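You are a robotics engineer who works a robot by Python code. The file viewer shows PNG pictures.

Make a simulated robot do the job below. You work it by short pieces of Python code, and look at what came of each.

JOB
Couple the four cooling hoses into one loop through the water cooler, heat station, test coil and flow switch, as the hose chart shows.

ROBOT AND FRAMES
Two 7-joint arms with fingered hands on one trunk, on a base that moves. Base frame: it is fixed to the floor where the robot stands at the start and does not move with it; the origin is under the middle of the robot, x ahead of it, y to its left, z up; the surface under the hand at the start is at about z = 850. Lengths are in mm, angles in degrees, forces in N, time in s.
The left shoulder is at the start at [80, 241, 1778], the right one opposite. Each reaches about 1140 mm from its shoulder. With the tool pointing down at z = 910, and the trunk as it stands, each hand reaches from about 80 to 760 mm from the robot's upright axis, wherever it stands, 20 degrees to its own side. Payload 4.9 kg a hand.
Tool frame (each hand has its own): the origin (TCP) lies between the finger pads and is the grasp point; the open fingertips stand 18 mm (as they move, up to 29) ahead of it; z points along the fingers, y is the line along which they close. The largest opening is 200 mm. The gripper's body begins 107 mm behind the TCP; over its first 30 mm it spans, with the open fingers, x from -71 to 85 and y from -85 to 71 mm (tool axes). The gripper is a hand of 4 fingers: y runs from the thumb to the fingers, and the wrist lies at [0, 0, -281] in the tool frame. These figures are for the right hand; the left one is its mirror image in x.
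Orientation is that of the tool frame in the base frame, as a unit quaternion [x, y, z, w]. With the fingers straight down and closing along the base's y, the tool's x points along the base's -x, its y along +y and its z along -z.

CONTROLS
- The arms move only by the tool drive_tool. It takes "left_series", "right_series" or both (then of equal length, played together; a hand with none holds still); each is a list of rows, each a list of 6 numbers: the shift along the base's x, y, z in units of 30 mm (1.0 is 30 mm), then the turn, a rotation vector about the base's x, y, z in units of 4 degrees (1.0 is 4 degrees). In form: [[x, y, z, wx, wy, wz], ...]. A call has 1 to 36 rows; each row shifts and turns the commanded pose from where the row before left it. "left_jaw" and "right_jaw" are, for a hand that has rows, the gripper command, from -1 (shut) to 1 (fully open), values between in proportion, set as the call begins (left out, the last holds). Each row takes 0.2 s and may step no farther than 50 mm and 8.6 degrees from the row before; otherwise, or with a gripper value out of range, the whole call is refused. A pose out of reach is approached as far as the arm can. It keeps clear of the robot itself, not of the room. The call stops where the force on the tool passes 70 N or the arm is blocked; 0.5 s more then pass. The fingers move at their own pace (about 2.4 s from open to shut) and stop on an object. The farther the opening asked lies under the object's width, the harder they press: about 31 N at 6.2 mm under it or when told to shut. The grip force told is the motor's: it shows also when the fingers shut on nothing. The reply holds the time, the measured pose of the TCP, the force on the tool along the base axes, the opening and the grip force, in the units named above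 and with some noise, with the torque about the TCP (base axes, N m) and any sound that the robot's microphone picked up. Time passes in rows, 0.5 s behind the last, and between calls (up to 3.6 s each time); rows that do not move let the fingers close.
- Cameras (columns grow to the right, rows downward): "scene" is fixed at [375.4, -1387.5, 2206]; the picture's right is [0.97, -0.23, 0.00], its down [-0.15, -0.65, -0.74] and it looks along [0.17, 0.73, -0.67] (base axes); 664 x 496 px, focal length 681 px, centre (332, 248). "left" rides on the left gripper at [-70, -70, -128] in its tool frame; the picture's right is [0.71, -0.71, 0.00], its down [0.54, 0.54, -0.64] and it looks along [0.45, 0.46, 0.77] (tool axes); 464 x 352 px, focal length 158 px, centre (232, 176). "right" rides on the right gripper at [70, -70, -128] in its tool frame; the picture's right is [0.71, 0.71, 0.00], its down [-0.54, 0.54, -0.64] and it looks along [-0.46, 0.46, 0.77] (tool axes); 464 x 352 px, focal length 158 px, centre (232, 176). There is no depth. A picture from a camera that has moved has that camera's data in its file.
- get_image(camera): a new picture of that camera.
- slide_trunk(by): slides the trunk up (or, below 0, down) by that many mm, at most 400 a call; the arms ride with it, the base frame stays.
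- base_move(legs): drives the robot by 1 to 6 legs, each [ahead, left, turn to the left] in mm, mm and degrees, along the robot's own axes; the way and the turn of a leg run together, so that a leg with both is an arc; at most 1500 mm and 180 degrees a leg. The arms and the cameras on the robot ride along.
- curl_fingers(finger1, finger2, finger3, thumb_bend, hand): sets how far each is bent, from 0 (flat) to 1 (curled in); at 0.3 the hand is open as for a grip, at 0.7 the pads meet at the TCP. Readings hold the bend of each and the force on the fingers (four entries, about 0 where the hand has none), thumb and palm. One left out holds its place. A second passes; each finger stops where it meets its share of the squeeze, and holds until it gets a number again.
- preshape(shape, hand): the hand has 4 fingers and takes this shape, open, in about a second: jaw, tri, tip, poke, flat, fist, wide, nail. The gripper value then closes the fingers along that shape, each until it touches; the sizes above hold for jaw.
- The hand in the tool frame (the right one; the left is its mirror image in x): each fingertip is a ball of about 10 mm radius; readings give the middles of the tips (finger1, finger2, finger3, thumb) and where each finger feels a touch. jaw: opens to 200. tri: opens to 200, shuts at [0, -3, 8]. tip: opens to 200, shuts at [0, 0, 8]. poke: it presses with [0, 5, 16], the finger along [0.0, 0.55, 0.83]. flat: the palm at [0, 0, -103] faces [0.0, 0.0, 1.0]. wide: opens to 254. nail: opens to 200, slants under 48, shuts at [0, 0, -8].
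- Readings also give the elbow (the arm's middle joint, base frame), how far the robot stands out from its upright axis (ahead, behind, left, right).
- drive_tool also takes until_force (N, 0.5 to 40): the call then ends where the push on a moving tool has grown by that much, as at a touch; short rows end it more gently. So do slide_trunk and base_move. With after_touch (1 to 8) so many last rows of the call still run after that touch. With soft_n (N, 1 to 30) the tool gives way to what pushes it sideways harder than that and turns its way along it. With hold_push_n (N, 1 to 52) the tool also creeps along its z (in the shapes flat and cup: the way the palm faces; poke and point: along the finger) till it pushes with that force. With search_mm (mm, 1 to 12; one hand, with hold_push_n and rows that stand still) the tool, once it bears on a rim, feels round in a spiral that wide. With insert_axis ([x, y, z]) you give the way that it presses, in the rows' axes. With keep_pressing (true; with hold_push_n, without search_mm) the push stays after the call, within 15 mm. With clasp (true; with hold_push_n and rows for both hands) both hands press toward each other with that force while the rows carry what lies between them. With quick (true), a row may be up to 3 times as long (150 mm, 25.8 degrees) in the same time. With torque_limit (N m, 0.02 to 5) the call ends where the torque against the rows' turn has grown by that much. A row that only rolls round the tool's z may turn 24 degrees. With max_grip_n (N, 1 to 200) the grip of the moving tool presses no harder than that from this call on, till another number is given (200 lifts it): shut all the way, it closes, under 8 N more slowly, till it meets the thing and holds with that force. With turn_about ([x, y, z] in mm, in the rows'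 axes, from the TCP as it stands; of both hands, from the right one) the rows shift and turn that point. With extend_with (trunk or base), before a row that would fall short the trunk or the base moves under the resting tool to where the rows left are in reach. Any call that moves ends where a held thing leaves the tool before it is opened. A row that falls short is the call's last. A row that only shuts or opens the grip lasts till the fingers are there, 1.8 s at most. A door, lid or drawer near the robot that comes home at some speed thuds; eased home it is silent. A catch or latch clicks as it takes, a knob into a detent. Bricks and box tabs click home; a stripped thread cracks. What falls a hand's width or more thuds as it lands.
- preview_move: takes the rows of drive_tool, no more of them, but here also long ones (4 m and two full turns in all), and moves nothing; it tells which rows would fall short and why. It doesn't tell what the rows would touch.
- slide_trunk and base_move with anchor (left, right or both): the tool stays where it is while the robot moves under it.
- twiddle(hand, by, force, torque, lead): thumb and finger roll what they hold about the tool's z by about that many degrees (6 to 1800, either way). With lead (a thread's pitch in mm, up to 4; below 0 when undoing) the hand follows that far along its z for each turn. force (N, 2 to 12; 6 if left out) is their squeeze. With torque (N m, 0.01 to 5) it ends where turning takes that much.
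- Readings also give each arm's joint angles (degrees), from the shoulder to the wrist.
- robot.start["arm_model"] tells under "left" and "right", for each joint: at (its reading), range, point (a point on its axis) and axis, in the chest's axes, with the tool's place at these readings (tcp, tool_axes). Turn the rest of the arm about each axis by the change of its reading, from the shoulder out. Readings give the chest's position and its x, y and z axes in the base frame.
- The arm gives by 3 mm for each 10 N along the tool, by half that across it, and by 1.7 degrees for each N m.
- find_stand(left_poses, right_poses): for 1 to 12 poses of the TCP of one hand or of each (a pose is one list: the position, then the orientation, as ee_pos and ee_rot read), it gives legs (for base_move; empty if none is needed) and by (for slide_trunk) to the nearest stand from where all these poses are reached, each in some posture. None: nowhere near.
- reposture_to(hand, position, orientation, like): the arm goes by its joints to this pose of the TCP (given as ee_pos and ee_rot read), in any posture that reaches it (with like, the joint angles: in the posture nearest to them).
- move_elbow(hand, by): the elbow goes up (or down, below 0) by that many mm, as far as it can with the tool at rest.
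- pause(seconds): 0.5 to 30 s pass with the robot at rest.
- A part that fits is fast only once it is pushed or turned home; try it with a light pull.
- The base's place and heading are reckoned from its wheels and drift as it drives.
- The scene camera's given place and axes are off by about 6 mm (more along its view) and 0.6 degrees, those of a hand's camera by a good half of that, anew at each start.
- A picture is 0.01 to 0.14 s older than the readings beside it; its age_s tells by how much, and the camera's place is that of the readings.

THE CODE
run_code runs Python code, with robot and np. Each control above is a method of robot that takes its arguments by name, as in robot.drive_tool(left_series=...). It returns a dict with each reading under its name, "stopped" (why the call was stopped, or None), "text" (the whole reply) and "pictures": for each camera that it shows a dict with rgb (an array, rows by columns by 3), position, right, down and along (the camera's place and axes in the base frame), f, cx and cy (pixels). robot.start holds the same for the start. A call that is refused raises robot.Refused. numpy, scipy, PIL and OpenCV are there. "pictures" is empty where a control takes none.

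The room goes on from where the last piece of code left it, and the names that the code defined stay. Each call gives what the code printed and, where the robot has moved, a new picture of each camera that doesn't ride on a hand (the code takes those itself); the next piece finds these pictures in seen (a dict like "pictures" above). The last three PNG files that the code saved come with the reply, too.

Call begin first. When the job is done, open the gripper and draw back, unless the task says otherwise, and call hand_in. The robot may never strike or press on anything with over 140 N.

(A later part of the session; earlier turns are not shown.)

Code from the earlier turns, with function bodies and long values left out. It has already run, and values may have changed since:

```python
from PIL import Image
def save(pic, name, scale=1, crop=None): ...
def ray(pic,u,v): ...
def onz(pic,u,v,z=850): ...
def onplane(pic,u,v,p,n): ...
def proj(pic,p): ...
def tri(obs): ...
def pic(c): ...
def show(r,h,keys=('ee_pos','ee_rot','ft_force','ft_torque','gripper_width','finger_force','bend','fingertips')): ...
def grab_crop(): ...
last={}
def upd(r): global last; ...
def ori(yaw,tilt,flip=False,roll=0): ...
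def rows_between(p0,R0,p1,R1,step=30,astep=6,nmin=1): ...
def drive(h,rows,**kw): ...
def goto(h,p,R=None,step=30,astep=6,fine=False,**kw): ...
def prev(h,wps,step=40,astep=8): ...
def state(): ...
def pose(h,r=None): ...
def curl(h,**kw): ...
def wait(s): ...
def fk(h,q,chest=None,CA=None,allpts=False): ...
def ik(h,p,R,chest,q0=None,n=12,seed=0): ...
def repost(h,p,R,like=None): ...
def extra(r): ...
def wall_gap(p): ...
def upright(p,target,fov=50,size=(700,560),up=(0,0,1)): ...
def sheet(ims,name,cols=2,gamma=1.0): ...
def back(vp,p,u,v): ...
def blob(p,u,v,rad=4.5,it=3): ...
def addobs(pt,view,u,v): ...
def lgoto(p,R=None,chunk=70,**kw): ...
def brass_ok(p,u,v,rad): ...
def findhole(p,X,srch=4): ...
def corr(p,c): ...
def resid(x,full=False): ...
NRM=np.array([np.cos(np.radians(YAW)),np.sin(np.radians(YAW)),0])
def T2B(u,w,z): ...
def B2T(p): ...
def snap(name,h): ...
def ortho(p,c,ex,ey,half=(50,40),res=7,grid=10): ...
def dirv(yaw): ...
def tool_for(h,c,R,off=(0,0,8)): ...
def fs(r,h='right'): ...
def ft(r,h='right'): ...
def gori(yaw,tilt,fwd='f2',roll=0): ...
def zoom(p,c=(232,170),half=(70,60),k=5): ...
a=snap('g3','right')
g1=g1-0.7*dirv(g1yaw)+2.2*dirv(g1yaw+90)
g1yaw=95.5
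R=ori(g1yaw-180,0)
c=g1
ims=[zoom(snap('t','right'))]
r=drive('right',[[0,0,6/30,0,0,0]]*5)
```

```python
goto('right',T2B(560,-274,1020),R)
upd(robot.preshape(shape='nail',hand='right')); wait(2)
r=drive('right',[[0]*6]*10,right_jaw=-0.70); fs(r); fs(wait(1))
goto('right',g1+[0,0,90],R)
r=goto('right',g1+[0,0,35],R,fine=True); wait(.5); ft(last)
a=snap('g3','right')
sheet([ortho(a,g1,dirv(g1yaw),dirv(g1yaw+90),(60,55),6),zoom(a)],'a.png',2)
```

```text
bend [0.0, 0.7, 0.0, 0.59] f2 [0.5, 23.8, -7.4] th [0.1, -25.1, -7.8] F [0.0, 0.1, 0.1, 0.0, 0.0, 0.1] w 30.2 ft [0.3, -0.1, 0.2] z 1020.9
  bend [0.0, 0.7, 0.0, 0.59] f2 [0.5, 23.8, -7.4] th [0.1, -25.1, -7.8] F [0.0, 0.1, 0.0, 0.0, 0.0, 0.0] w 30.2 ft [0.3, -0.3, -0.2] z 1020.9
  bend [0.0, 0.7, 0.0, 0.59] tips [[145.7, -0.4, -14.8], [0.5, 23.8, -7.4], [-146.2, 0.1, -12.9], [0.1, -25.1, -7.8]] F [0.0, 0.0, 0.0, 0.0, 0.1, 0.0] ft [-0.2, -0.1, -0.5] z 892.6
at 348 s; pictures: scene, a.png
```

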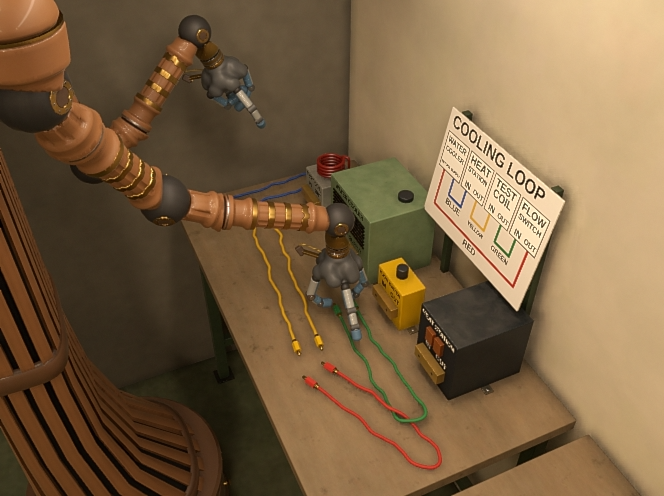

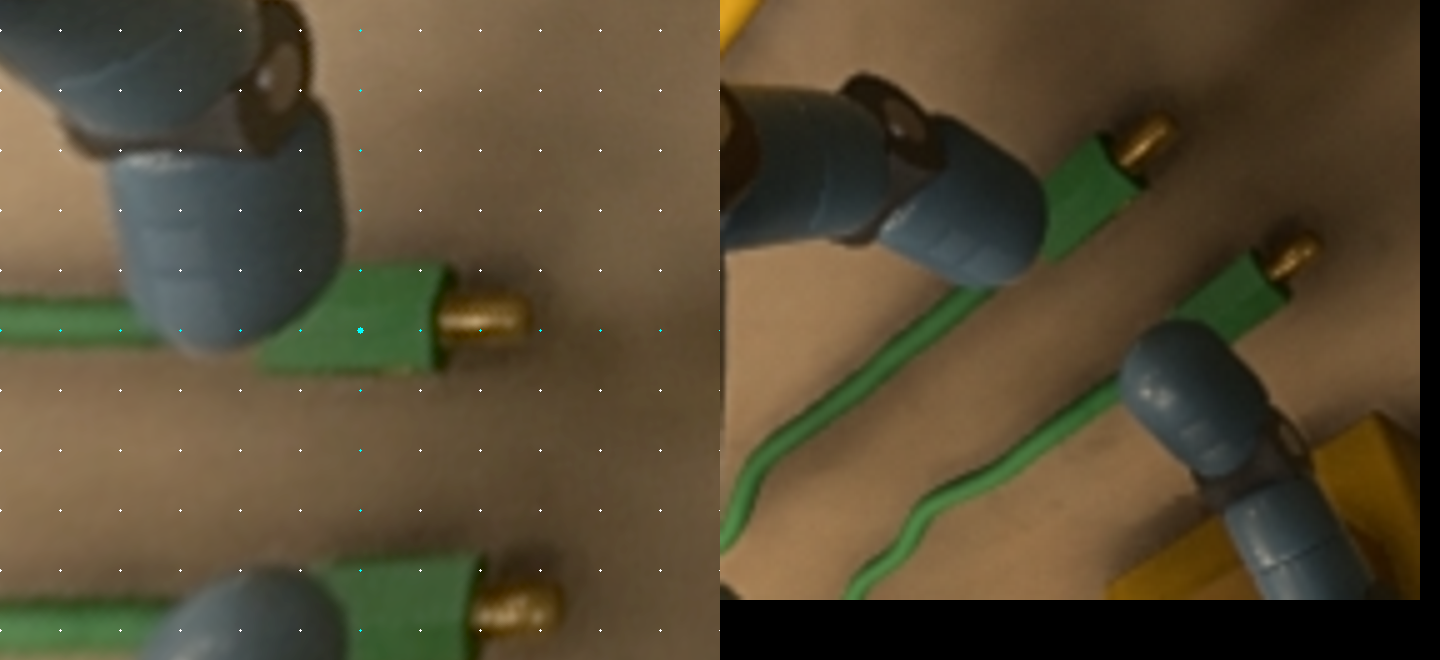

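```python
g1=g1+0.3*dirv(g1yaw)+1.8*dirv(g1yaw+90); c=g1
goto('right',[c[0],c[1],866],R,fine=True); print(last['right_ee_pos'],c)
r=goto('right',[c[0],c[1],848],R,step=1,until_force=3); fs(r); print(last['right_ee_pos'])
r=drive('right',[[0]*6]*3,hold_push_n=3); fs(r); print(last['right_ee_pos'])
r=drive('right',[[0]*6]*8,right_jaw=-1,max_grip_n=5,hold_push_n=3); fs(r); print(r['right_finger_force'],extra(r))
ims=[zoom(snap('t','right'))]
r=drive('right',[[0,0,8/30,0,0,0]]*4); fs(r); print(r['right_finger_force'],extra(r)); ims.append(zoom(snap('t','right')))
fs(wait(2)); ims.append(zoom(snap('t','right')))
sheet(ims,'a.png',2,0.75)
```

```text
[672.9, -138.2, 865.2] [ 673.12 -139.82  858.5 ]
STOPPED stopped in row 7 (right hand): the force on the tool changed by as much as was asked; the commanded pose now lies on the row's line, as far along as the tool got
  goto err [ 1.08 -0.18 14.  ] 0.5 ["right joints allow a turn about the tool's z of: [190.0, -180.0]", 'stops so far: 1', "stopped in row 7 (right hand): the force on the tool changed by as much as was asked; the commanded pose now lies on the row's line, as far along as the tool got"]
  bend [0.0, 0.7, 0.0, 0.59] f2 [0.5, 23.8, -7.4] th [0.1, -25.1, -7.8] F [0.0, 1.3, 0.0, 0.0, 0.0, 0.1] w 29.7 ft [0.1, 0.1, 1.1] z 862.0
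[674.2, -140.0, 862.0]
  bend [0.0, 0.7, 0.0, 0.59] f2 [-0.2, 25.4, -8.3] th [0.1, -25.1, -7.8] F [0.0, 2.8, 0.0, 0.1, 0.0, 0.0] w 30.9 ft [-0.3, -1.0, 3.1] z 861.6
[673.7, -140.2, 861.6]
  bend [0.22, 0.74, 0.15, 0.63] f2 [0.1, 14.1, -9.2] th [0.0, -11.4, -8.9] F [0.5, 3.0, 0.0, 0.0, 2.7, 0.1] w 10.3 ft [0.5, -2.1, 4.9] z 863.7
4.8 ["right joints allow a turn about the tool's z of: [190.0, -180.0]", 'stops so far: 1']
STOPPED stopped in row 3 (right hand): the held thing left the tool; the commanded pose is now the measured one
  bend [0.0, 0.74, 0.0, 0.66] f2 [0.1, 9.8, -6.9] th [-0.4, -8.2, -6.6] F [0.0, 0.0, 0.1, 0.0, 0.1, 0.0] w 0.0 ft [-0.4, -0.3, -0.2] z 872.7
3.3 ["right joints allow a turn about the tool's z of: [190.0, -180.0]", 'stops so far: 1', 'stopped in row 3 (right hand): the held thing left the tool; the commanded pose is now the measured one']
  bend [0.23, 0.75, 0.22, 0.66] f2 [0.1, 8.6, -8.0] th [0.9, -6.5, -8.3] F [0.1, 0.0, 0.1, 0.1, 0.0, 0.0] w 0.0 ft [-0.5, -0.2, 0.3] z 872.9
at 359 s; pictures: scene, a.png
```

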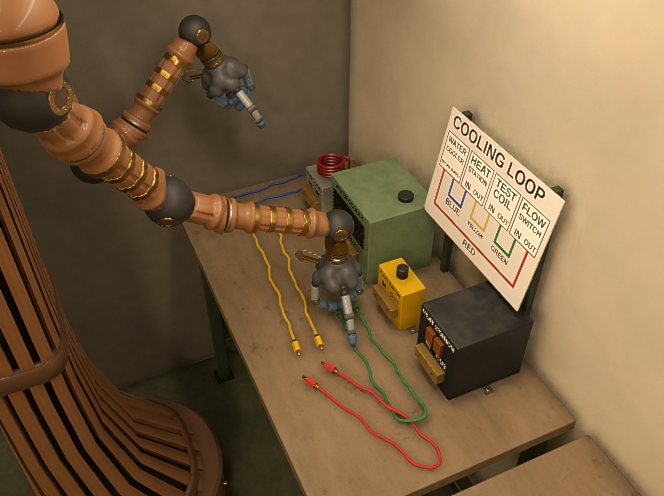

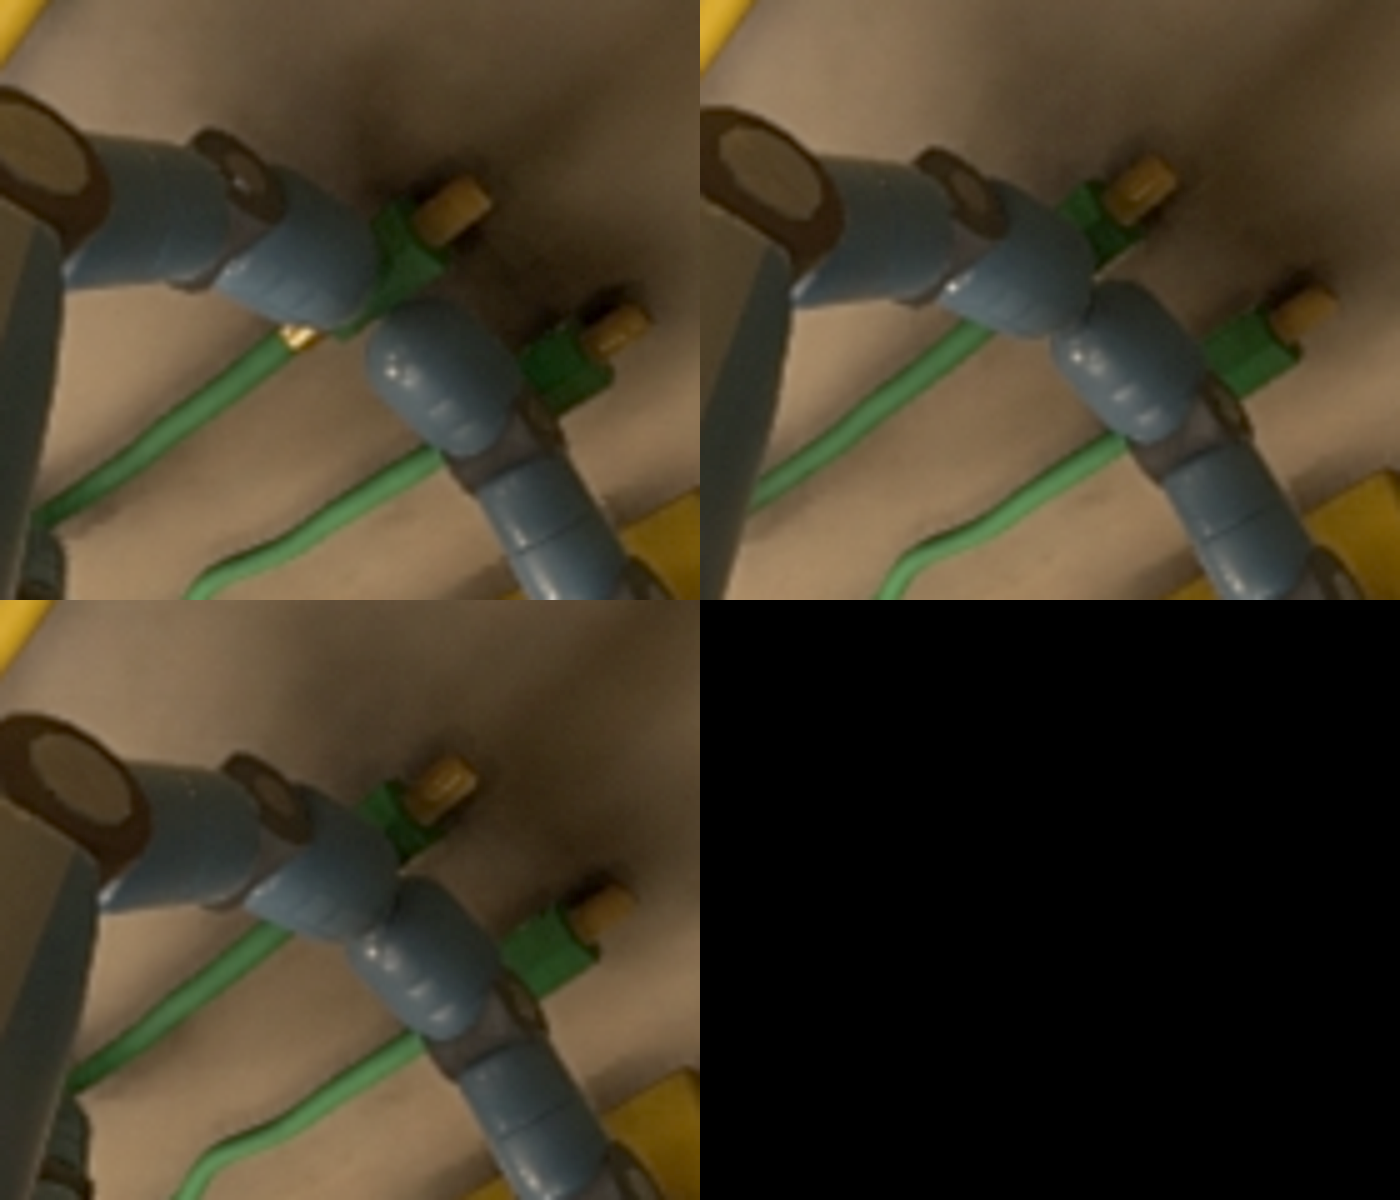

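```python
goto('right',g1+[0,0,60],R)
goto('right',T2B(560,-274,1020),R)
upd(robot.preshape(shape='tip',hand='right')); wait(2)
r=drive('right',[[0]*6]*10,right_jaw=-0.72,max_grip_n=200); fs(r)
goto('right',g1+[0,0,90],R)
r=goto('right',g1+[0,0,45],R,fine=True); wait(.5)
a=snap('g3','right')
def tipw(h,i,r=None):
    r=r or last; p,Rr=pose(h,r); return p+Rr.apply(r[h+'_fingertips'][i])
def creep_down(h,idx,fmin=1.0,step=0.5,maxd=12):
    for k in range(int(maxd/step)):
        r=drive(h,[[0,0,-step/30,0,0,0]])
        F=r[h+'_finger forces']
        if max(F)>0.3: print('   ',r[h+'_ee_pos'],F,tipw(h,1),tipw(h,3),r[h+'_ft_force'])
        if max(F)>fmin: break
# thumb over the plug's centre
off=R.apply([0,-24,0])
p=g1-off; goto('right',[p[0],p[1],886],R,fine=True); print('thumb at',tipw('right',3),g1)
creep_down('right',3,3,0.5,14)
goto('right',[p[0],p[1],895],R)
sheet([ortho(a,g1,dirv(g1yaw),dirv(g1yaw+90),(60,55),6)],'a.png',2)
```

```text
bend [0.0, 0.65, 0.0, 0.64] f2 [-0.3, 23.7, 7.8] th [0.2, -24.0, 7.9] F [0.0, 0.0, 0.0, 0.0, 0.1, 0.1] w 28.5 ft [-0.3, -0.2, -0.2] z 1021.1
thumb at [ 673.79 -138.28  877.9 ] [ 673.12 -139.82  858.5 ]
    [697.2, -136.2, 885.6] [0.0, 0.0, 0.0, 0.1, 2.8, 0.0] [ 720.82 -134.2   877.8 ] [ 673.29 -138.28  877.7 ] [0.4, -0.8, 1.7]
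    [697.4, -136.1, 885.5] [0.0, 0.0, 0.1, 0.1, 2.6, 0.0] [ 721.02 -134.1   877.7 ] [ 673.49 -138.18  877.6 ] [0.0, -0.5, 1.8]
    [697.4, -135.7, 884.9] [0.0, 0.0, 0.0, 0.0, 6.6, 0.0] [ 721.   -133.79  877.03] [ 675.15 -137.58  876.26] [-0.8, -1.4, 5.4]
at 375 s; pictures: scene, a.png
```

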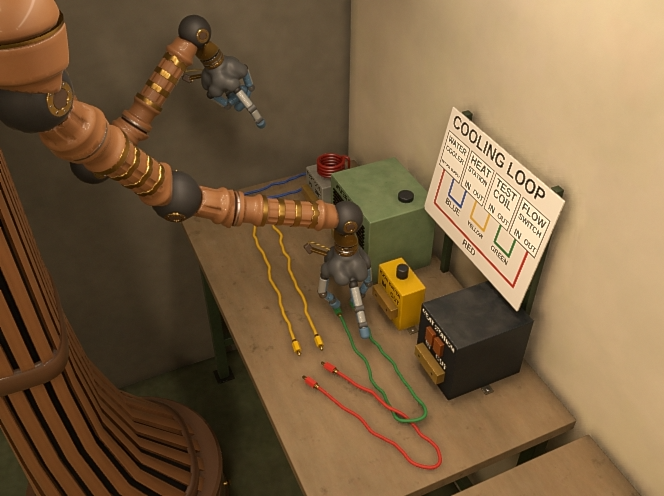

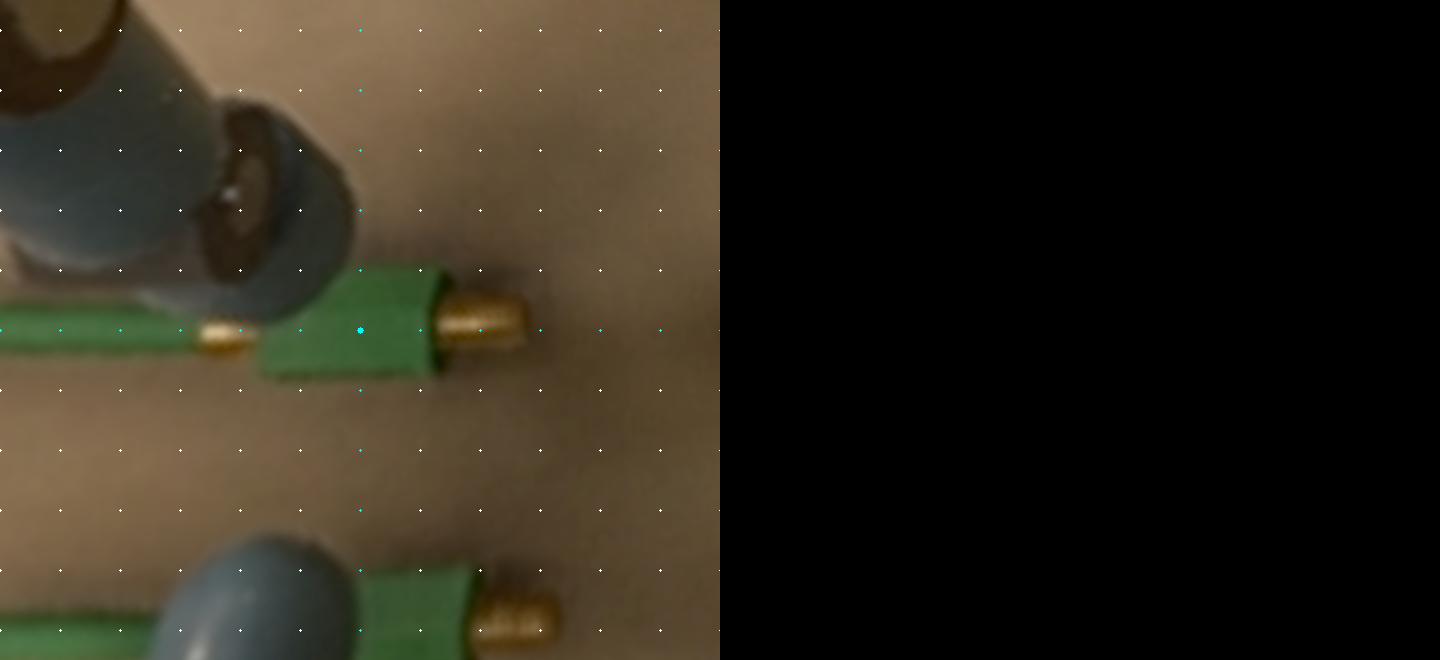

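```python
c=g1+0.5*dirv(g1yaw+90)
goto('right',[c[0],c[1],895],R,fine=True)
goto('right',[c[0],c[1],878],R,fine=True)
r=goto('right',[c[0],c[1],870.3],R,step=2,until_force=3); fs(r)
r=drive('right',[[0]*6]*6,right_jaw=-0.88,max_grip_n=4); fs(r)
r=drive('right',[list(-NRM*6/30)+[0,0,0]]*6); fs(r); print(r['right_ee_pos'])
r=drive('right',[[0]*6]*6,right_jaw=-0.72); fs(r)
ims=[zoom(snap('t','right'))]
p,_=pose('right')
r=drive('right',[[0,0,-0.5/30,0,0,0]]*6,until_force=2); ft(r)
for k in range(3):
    r=drive('right',[[0,0,-0.4/30,0,0,0]]); ft(r)
    if r['right_ft_force'][2]>2: break
r=drive('right',[[0]*6]*8,right_jaw=-1,max_grip_n=200); ft(r); print(r['right_gripper_width'],r['right_finger_force']); ims.append(zoom(snap('t','right')))
for k in range(8):
    r=drive('right',[[0,0,1/30,0,0,0]]); fs(r)
    if k in (3,7): ims.append(zoom(snap('t','right')))
sheet(ims,'a.png',2,0.75)
```

```text
bend [0.0, 0.64, 0.0, 0.64] f2 [-0.3, 23.7, 7.8] th [-0.6, -24.6, 8.0] F [0.0, 0.0, 0.1, 0.0, 0.1, 0.1] w 29.2 ft [0.2, 0.2, 0.5] z 870.4
  bend [0.19, 0.68, 0.16, 0.67] f2 [0.3, 15.5, 6.4] th [-0.2, -15.9, 6.6] F [0.0, 3.0, 0.0, 0.0, 2.4, 0.0] w 14.8 ft [0.1, -1.2, 1.6] z 870.4
  bend [0.19, 0.68, 0.16, 0.67] f2 [0.3, 15.5, 6.4] th [-0.2, -15.9, 6.6] F [0.0, 3.5, 0.1, 0.1, 2.4, 0.1] w 14.8 ft [1.0, 0.3, 3.6] z 871.5
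[638.2, -147.4, 871.5]
  bend [0.0, 0.65, 0.0, 0.65] f2 [0.4, 24.1, 8.2] th [-0.4, -23.2, 8.0] F [0.1, 0.0, 0.0, 0.1, 0.0, 0.1] w 28.7 ft [-1.2, 0.6, 0.6] z 870.0
STOPPED stopped in row 6 (right hand): the force on the tool changed by as much as was asked; the commanded pose now lies on the row's line, as far along as the tool got
  bend [0.0, 0.64, 0.0, 0.64] tips [[145.4, -0.1, -12.5], [0.4, 24.1, 8.2], [-145.9, 0.4, -13.8], [0.5, -24.8, 7.8]] F [0.1, 1.2, 0.0, 0.0, 0.1, 0.0] ft [0.2, -1.0, 0.7] z 870.0
  bend [0.0, 0.65, 0.0, 0.64] tips [[145.4, -0.1, -12.5], [0.6, 23.1, 7.9], [-145.9, 0.4, -13.8], [0.5, -24.8, 7.8]] F [0.0, 0.8, 0.0, 0.0, 1.1, 0.0] ft [-0.1, 0.3, 1.5] z 869.2
  bend [0.0, 0.65, 0.0, 0.64] tips [[145.4, -0.1, -12.5], [-0.2, 24.5, 8.3], [-145.9, 0.4, -13.8], [0.5, -24.8, 7.8]] F [0.0, 0.2, 0.0, 0.1, 2.1, 0.0] ft [0.1, -0.3, 3.5] z 869.1
  bend [0.11, 0.7, 0.11, 0.68] tips [[137.9, 0.3, -6.6], [1.0, 12.4, 5.2], [-135.8, 0.3, -3.2], [-0.1, -12.1, 6.4]] F [0.0, 4.7, 0.1, 0.0, 4.9, 0.0] ft [-0.3, 0.1, 8.2] z 871.7
14.9 5.5
  bend [0.03, 0.69, 0.0, 0.68] f2 [0.1, 13.8, 5.8] th [-0.1, -12.1, 6.4] F [0.0, 4.0, 0.1, 0.0, 3.7, 0.1] w 14.1 ft [-0.3, 0.0, 6.5] z 872.0
  bend [0.0, 0.69, 0.0, 0.68] f2 [0.1, 13.8, 5.8] th [-0.1, -12.1, 6.4] F [0.1, 4.1, 0.0, 0.0, 3.8, 0.1] w 14.2 ft [0.0, -0.1, 5.9] z 872.0
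  bend [0.0, 0.69, 0.0, 0.68] f2 [0.1, 13.8, 5.8] th [-0.1, -12.1, 6.4] F [0.0, 2.8, 0.0, 0.0, 2.5, 0.1] w 14.1 ft [0.0, -0.3, 3.0] z 872.3
  bend [0.0, 0.69, 0.0, 0.68] f2 [0.4, 15.1, 5.8] th [-0.4, -12.5, 7.7] F [0.1, 2.1, 0.0, 0.0, 2.4, 0.0] w 13.3 ft [-0.3, -0.4, 2.0] z 872.8
  bend [0.0, 0.69, 0.0, 0.68] f2 [-1.1, 14.0, 7.1] th [-0.4, -12.5, 7.7] F [0.1, 1.8, 0.1, 0.0, 1.8, 0.0] w 12.6 ft [0.5, 0.2, 0.7] z 873.2
  bend [0.0, 0.7, 0.0, 0.68] f2 [-1.5, 13.0, 6.4] th [-0.4, -11.3, 6.0] F [0.1, 1.1, 0.0, 0.0, 1.1, 0.0] w 12.6 ft [-0.5, -0.3, 0.6] z 874.5
  bend [0.0, 0.7, 0.0, 0.68] f2 [-1.5, 13.0, 6.4] th [-0.4, -11.3, 6.0] F [0.0, 1.5, 0.0, 0.0, 1.1, 0.1] w 11.7 ft [0.2, -0.6, 0.5] z 874.5
  bend [0.0, 0.7, 0.0, 0.68] f2 [-1.4, 12.1, 6.1] th [0.3, -10.1, 5.7] F [0.0, 0.8, 0.0, 0.1, 0.6, 0.1] w 11.1 ft [-0.9, 0.6, 0.2] z 877.5
at 394 s; pictures: scene, a.png
```

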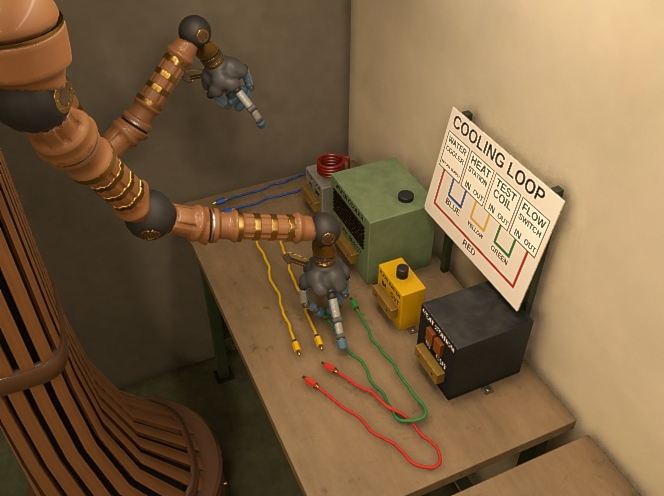

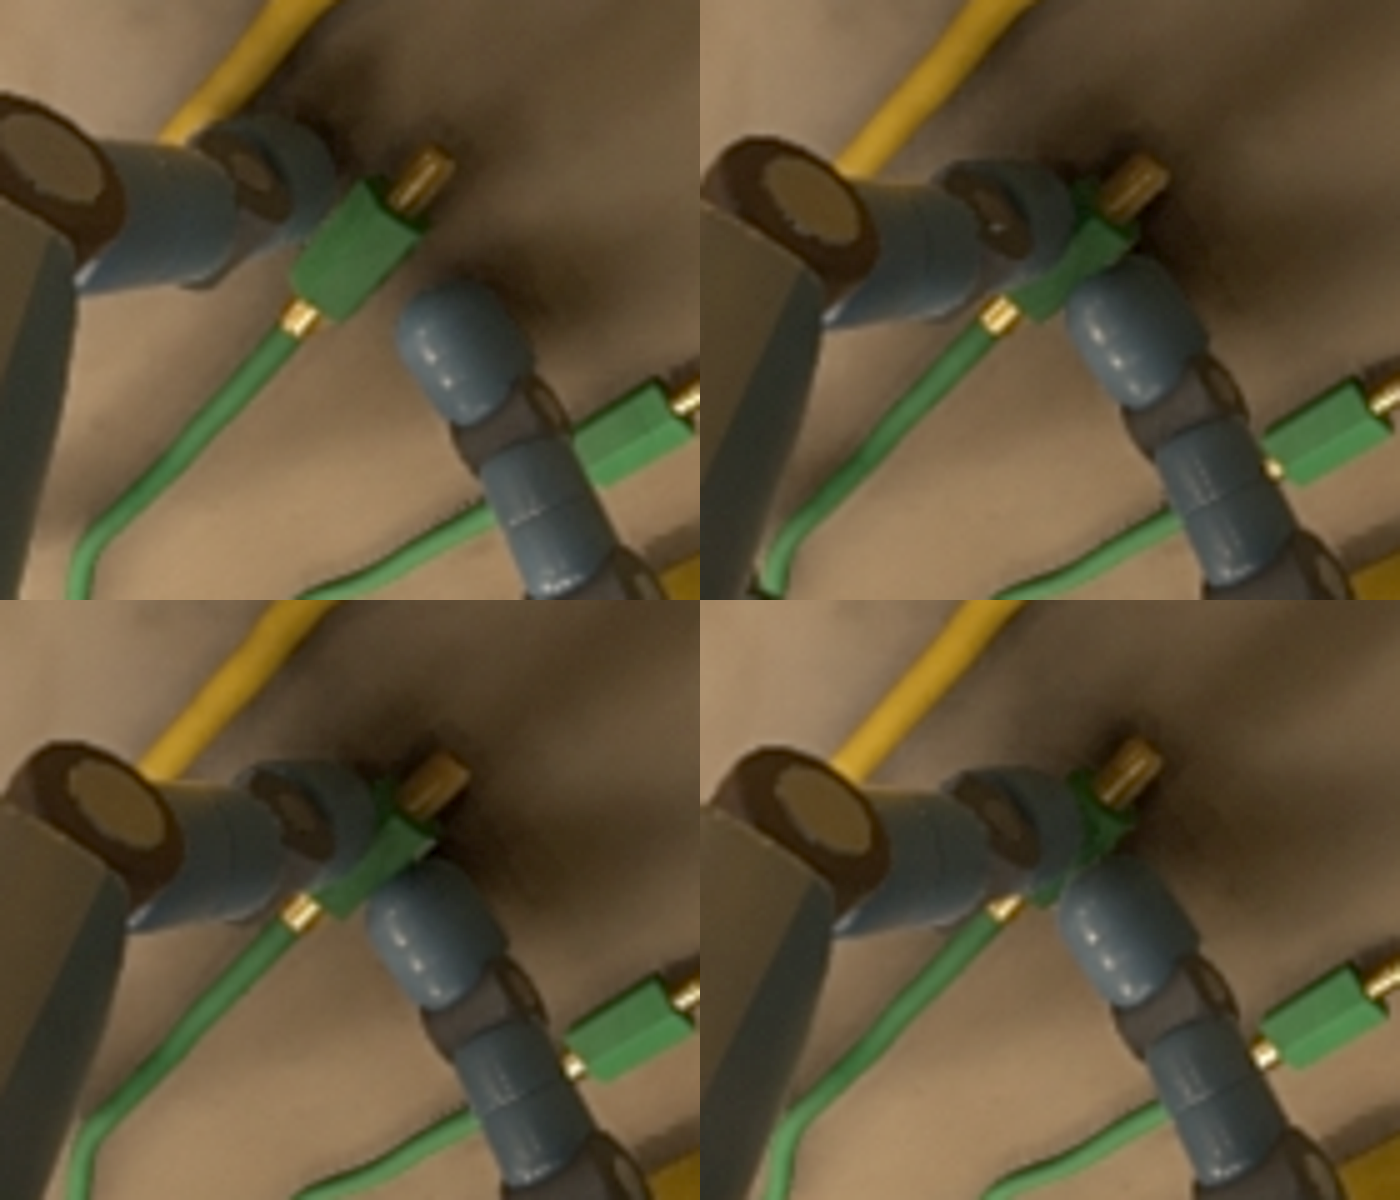

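```python
for k in range(4):
    r=drive('right',[[0,0,2/30,0,0,0]]); fs(r)
ims=[zoom(snap('t','right'))]
print(last['right_ee_pos'],B2T(last['right_ee_pos']))
sheet(ims,'a.png',1,0.75)
print(prev('left',[(T2B(560,60,1050),ori(-40,40,True)),(T2B(590,-20,930),ori(-70,55,True))]))
```

```text
bend [0.0, 0.7, 0.0, 0.68] f2 [-0.6, 10.2, 5.2] th [0.3, -10.1, 5.7] F [0.0, 0.6, 0.1, 0.0, 0.4, 0.0] w 11.1 ft [-0.6, -0.3, 0.0] z 878.1
STOPPED stopped in row 1 (right hand): the held thing left the tool; the commanded pose is now the measured one
  bend [0.0, 0.69, 0.0, 0.7] f2 [-0.5, 11.7, 8.1] th [-0.3, -8.1, 7.7] F [0.1, 0.6, 0.0, 0.1, 3.3, 0.1] w 0.0 ft [-0.7, 0.5, 3.1] z 881.6
  bend [0.0, 0.7, 0.0, 0.7] f2 [0.3, 8.7, 9.0] th [0.6, -6.5, 8.1] F [0.1, 0.0, 0.1, 0.0, 0.1, 0.1] w 0.0 ft [0.4, 0.6, 2.7] z 882.5
  bend [0.13, 0.7, 0.12, 0.7] f2 [-0.7, 7.8, 9.5] th [0.6, -6.5, 8.1] F [0.1, 0.0, 0.0, 0.1, 0.0, 0.0] w 0.0 ft [0.2, -0.2, -0.5] z 885.1
[636.2, -147.7, 885.1] [ 594.97 -269.39  885.1 ]
left hand would fall short: row 5 (row 5: joint 1, 7 at its end (1 is at the shoulder); short by 34.0 mm and 8.0 degrees; another posture of the arm reaches the last pose; with extend_with the robot looks for a place from which the rows are in reach)
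left fingertips at the last pose, as now bent (base frame): [[571.0, 126.0, 984.0], [505.0, 60.0, 926.0], [573.0, 120.0, 930.0], [664.0, 118.0, 926.0]]
at 397 s; pictures: scene, a.png
```

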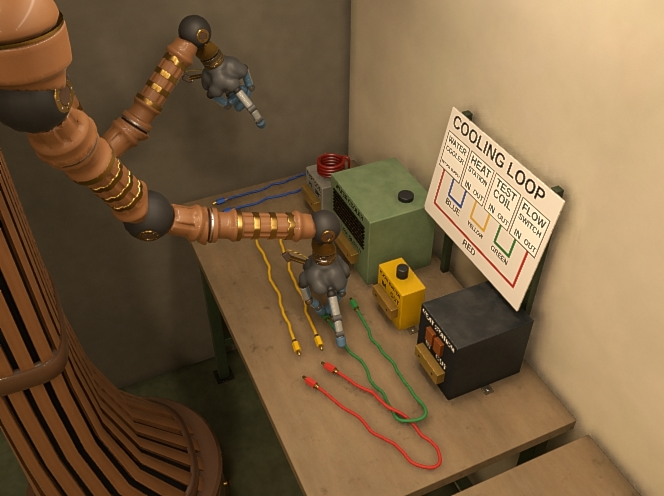

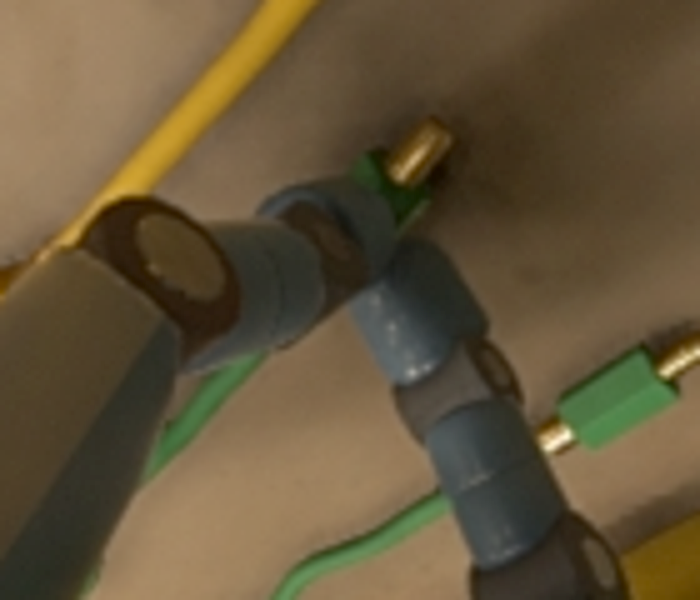

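```python
p,_=pose('right'); g1=np.r_[p[:2],857.4]
goto('right',g1+[0,0,70],R)
goto('right',T2B(560,-274,1020),R)
upd(robot.preshape(shape='nail',hand='right')); wait(2)
r=drive('right',[[0]*6]*10,right_jaw=-0.70); fs(r)
goto('right',g1+[0,0,90],R)
r=goto('right',g1+[0,0,45],R,fine=True); wait(.5)
a=snap('g3','right')
sheet([ortho(a,g1,dirv(g1yaw),dirv(g1yaw+90),(60,70),5)],'a.png',1)
```

```text
bend [0.0, 0.7, 0.0, 0.59] f2 [-0.6, 23.8, -8.5] th [-0.2, -25.8, -8.3] F [0.0, 0.1, 0.1, 0.0, 0.0, 0.0] w 29.5 ft [0.4, 0.5, -0.3] z 1019.4
at 411 s; pictures: scene, a.png
```

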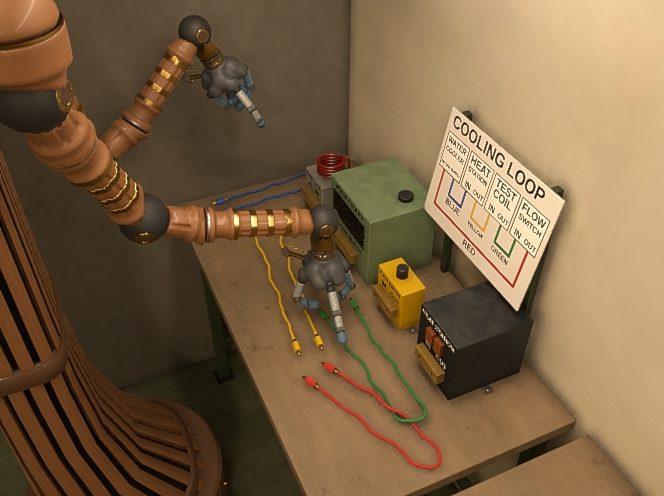

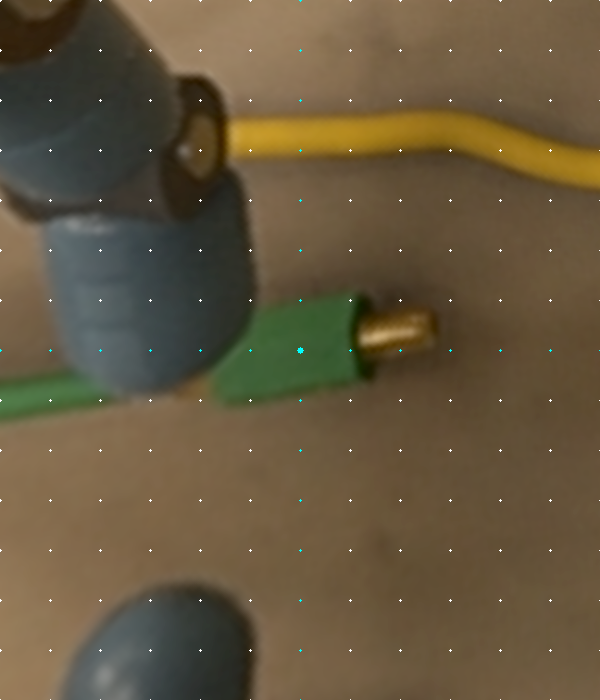

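```python
g1=g1-0.5*dirv(g1yaw); g1yaw=104.5; c=g1; R=ori(g1yaw-180,0)
goto('right',[c[0],c[1],868],R,fine=True); print(last['right_ee_pos'],c)
r=goto('right',[c[0],c[1],848],R,step=1,until_force=3); ft(r); print(last['right_ee_pos'])
r=drive('right',[[0]*6]*3,hold_push_n=3); ft(r); print(last['right_ee_pos'])
r=drive('right',[[0]*6]*8,right_jaw=-1,max_grip_n=5,hold_push_n=3); ft(r); print(r['right_gripper_width'],r['right_finger_force'])
ims=[zoom(snap('t','right'))]
r=drive('right',[[0,0,8/30,0,0,0]]*4); ft(r); print(r['right_gripper_width'],r['right_finger_force']); ims.append(zoom(snap('t','right')))
ft(wait(2)); ims.append(zoom(snap('t','right')))
sheet(ims,'a.png',2,0.75)
```

```text
[636.0, -147.7, 868.0] [ 636.25 -148.2   857.4 ]
STOPPED stopped in row 16 (right hand): the force on the tool changed by as much as was asked; the commanded pose now lies on the row's line, as far along as the tool got
  goto err [-0.35  0.1   7.  ] 0.3 ["right joints allow a turn about the tool's z of: [210.0, -170.0]", 'stops so far: 1', "stopped in row 16 (right hand): the force on the tool changed by as much as was asked; the commanded pose now lies on the row's line, as far along as the tool got"]
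  bend [0.0, 0.7, 0.0, 0.59] tips [[146.4, 0.0, -13.1], [0.2, 25.1, -7.8], [-146.0, 0.5, -12.8], [-0.2, -25.8, -8.3]] F [0.0, 0.0, 0.1, 0.0, 0.1, 0.1] ft [-1.2, -0.3, 1.7] z 855.0
[635.9, -148.1, 855.0]
  bend [0.0, 0.7, 0.0, 0.59] tips [[146.4, 0.0, -13.1], [0.2, 25.1, -7.8], [-146.0, 0.5, -12.8], [-0.2, -25.8, -8.3]] F [0.0, 0.1, 0.1, 0.1, 0.1, 0.0] ft [0.3, -0.7, 2.3] z 854.6
[635.7, -148.2, 854.6]
  bend [0.19, 0.73, 0.0, 0.62] tips [[125.2, 0.2, 0.5], [-0.4, 15.1, -8.0], [-141.1, -0.2, -8.5], [-0.1, -15.1, -7.9]] F [2.6, 4.3, 0.1, 0.0, 4.3, 0.1] ft [-0.1, 0.0, 4.7] z 857.2
10.6 4.5
  bend [0.22, 0.73, 0.23, 0.62] tips [[122.0, -0.2, 4.1], [-0.4, 15.1, -8.0], [-120.3, -0.3, 4.3], [-0.1, -15.1, -7.9]] F [0.0, 4.3, 0.0, 0.0, 4.5, 0.0] ft [-0.1, -0.1, -0.3] z 888.8
10.5 4.8
  bend [0.22, 0.73, 0.23, 0.62] tips [[122.0, -0.2, 4.1], [-0.4, 15.1, -8.0], [-120.3, -0.3, 4.3], [-0.1, -15.1, -7.9]] F [0.1, 4.3, 0.1, 0.1, 4.4, 0.1] ft [0.3, -0.8, -0.9] z 888.5
at 423 s; pictures: scene, a.png
```

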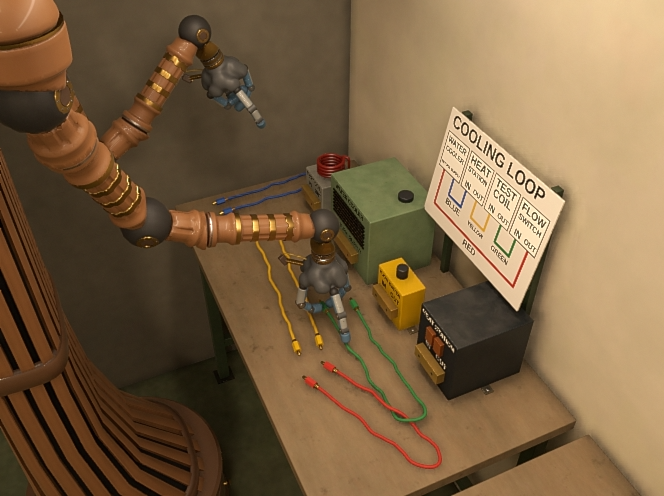

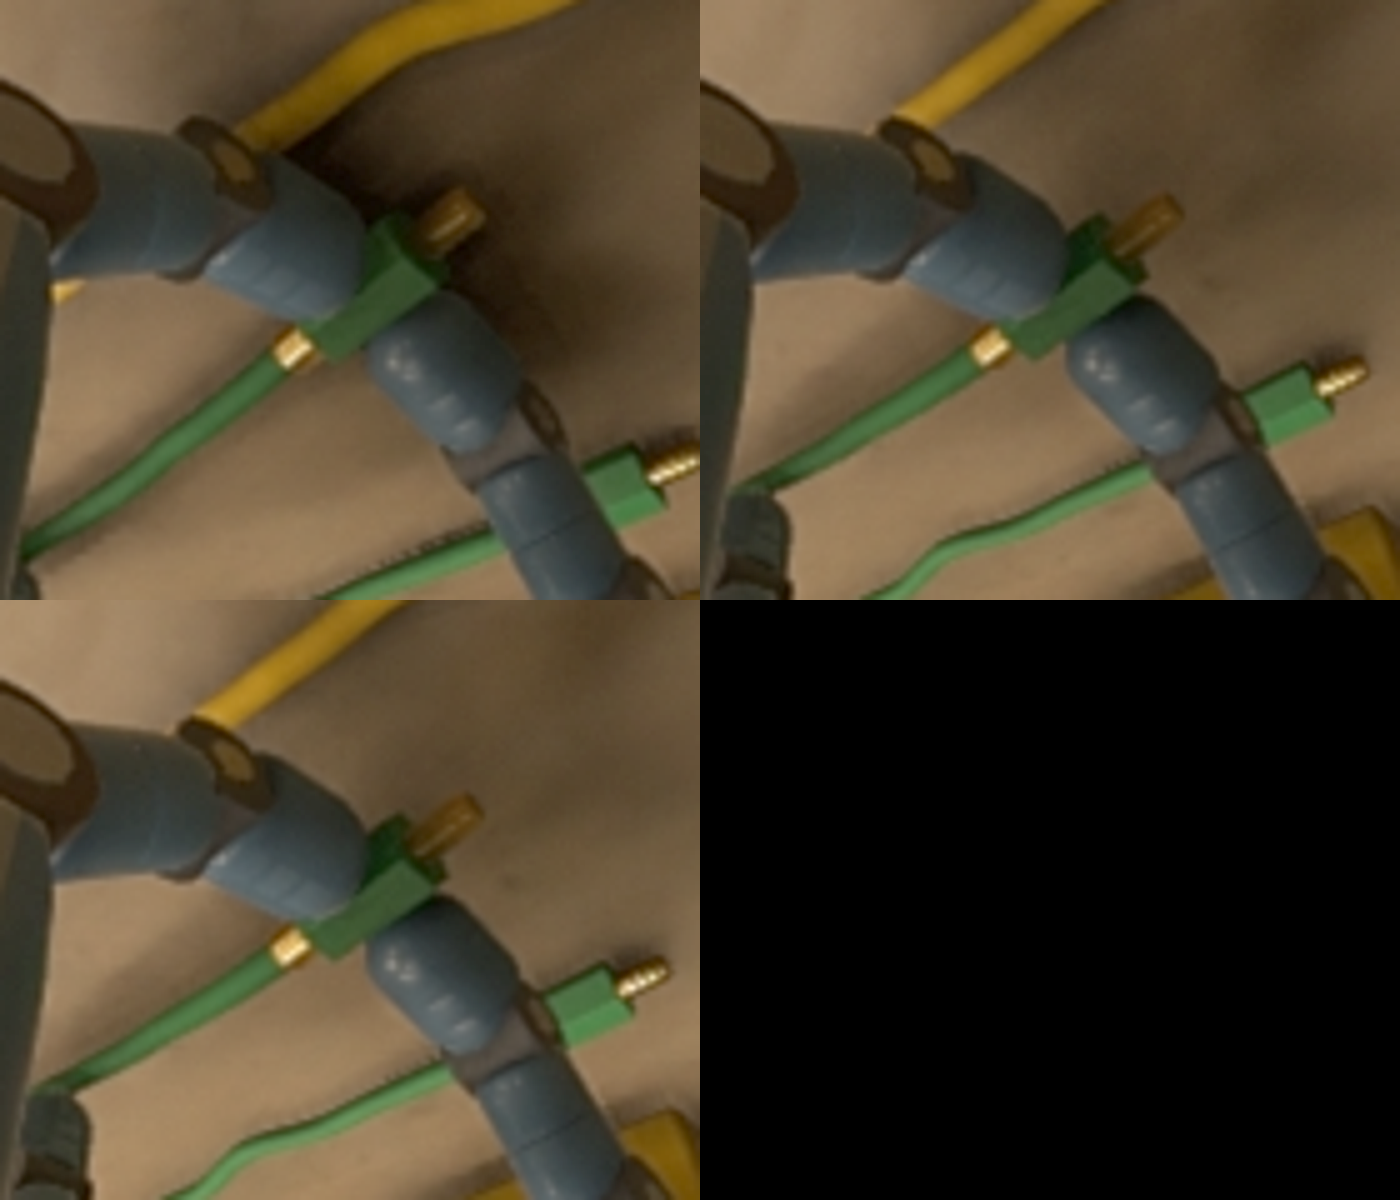

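```python
def tortho(p,c,ex,ey,half,res=5):
    Rr=p['rot']; return ortho(p,p['tcp']+Rr.apply(c),Rr.apply(ex),Rr.apply(ey),half,res)
a=snap('nailhold','right')
im1=tortho(a,[10,0,-30],[0,1,0],[0,0,-1],(90,60),4)
# left hand: pinch with fingers 1 and 3; finger 2 inner, thumb outer
curl('left',finger3=0.5,finger2=0.45,thumb_bend=0.45); wait(2)
curl('left',finger1=0.5); wait(2.5)
curl('left',thumb_bend=1.0); wait(3); ft(last,'left')
curl('left',finger2=0.95); wait(3); ft(last,'left')
curl('left',finger1=0.66,finger3=0.66); ft(wait(1),'left')
b=snap('lt','left')
im2=tortho(b,[-10,0,-30],[0,1,0],[0,0,-1],(90,60),4)
im3=tortho(b,[0,-10,-30],[1,0,0],[0,0,-1],(90,60),4)
sheet([im1,im2,im3,zoom(b,(232,176),(120,80),3)],'a.png',2)
```

```text
bend [0.5, 0.45, 0.5, 0.99] tips [[-60.1, 0.4, 7.6], [0.1, 72.5, 8.0], [60.4, 0.0, 8.5], [-0.6, 34.6, -49.2]] F [0.1, 0.0, 0.1, 0.0, 0.0, 0.1] ft [-0.6, 1.1, -0.4] z 1231.4
  bend [0.5, 0.83, 0.5, 1.0] tips [[-60.1, 0.4, 7.6], [-0.3, -3.7, -24.1], [60.4, 0.0, 8.5], [-0.1, 34.0, -52.9]] F [0.0, 0.0, 0.0, 0.0, 0.0, 0.1] ft [0.6, -0.2, -0.7] z 1231.4
  bend [0.66, 0.84, 0.66, 1.0] tips [[-20.8, 0.0, 8.7], [0.0, -6.6, -25.4], [19.6, 0.2, 7.0], [0.4, 32.9, -52.6]] F [0.1, 0.0, 0.1, 0.0, 0.1, 0.0] ft [0.0, -0.4, 0.5] z 1231.4
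at 440 s; pictures: scene, a.png
```

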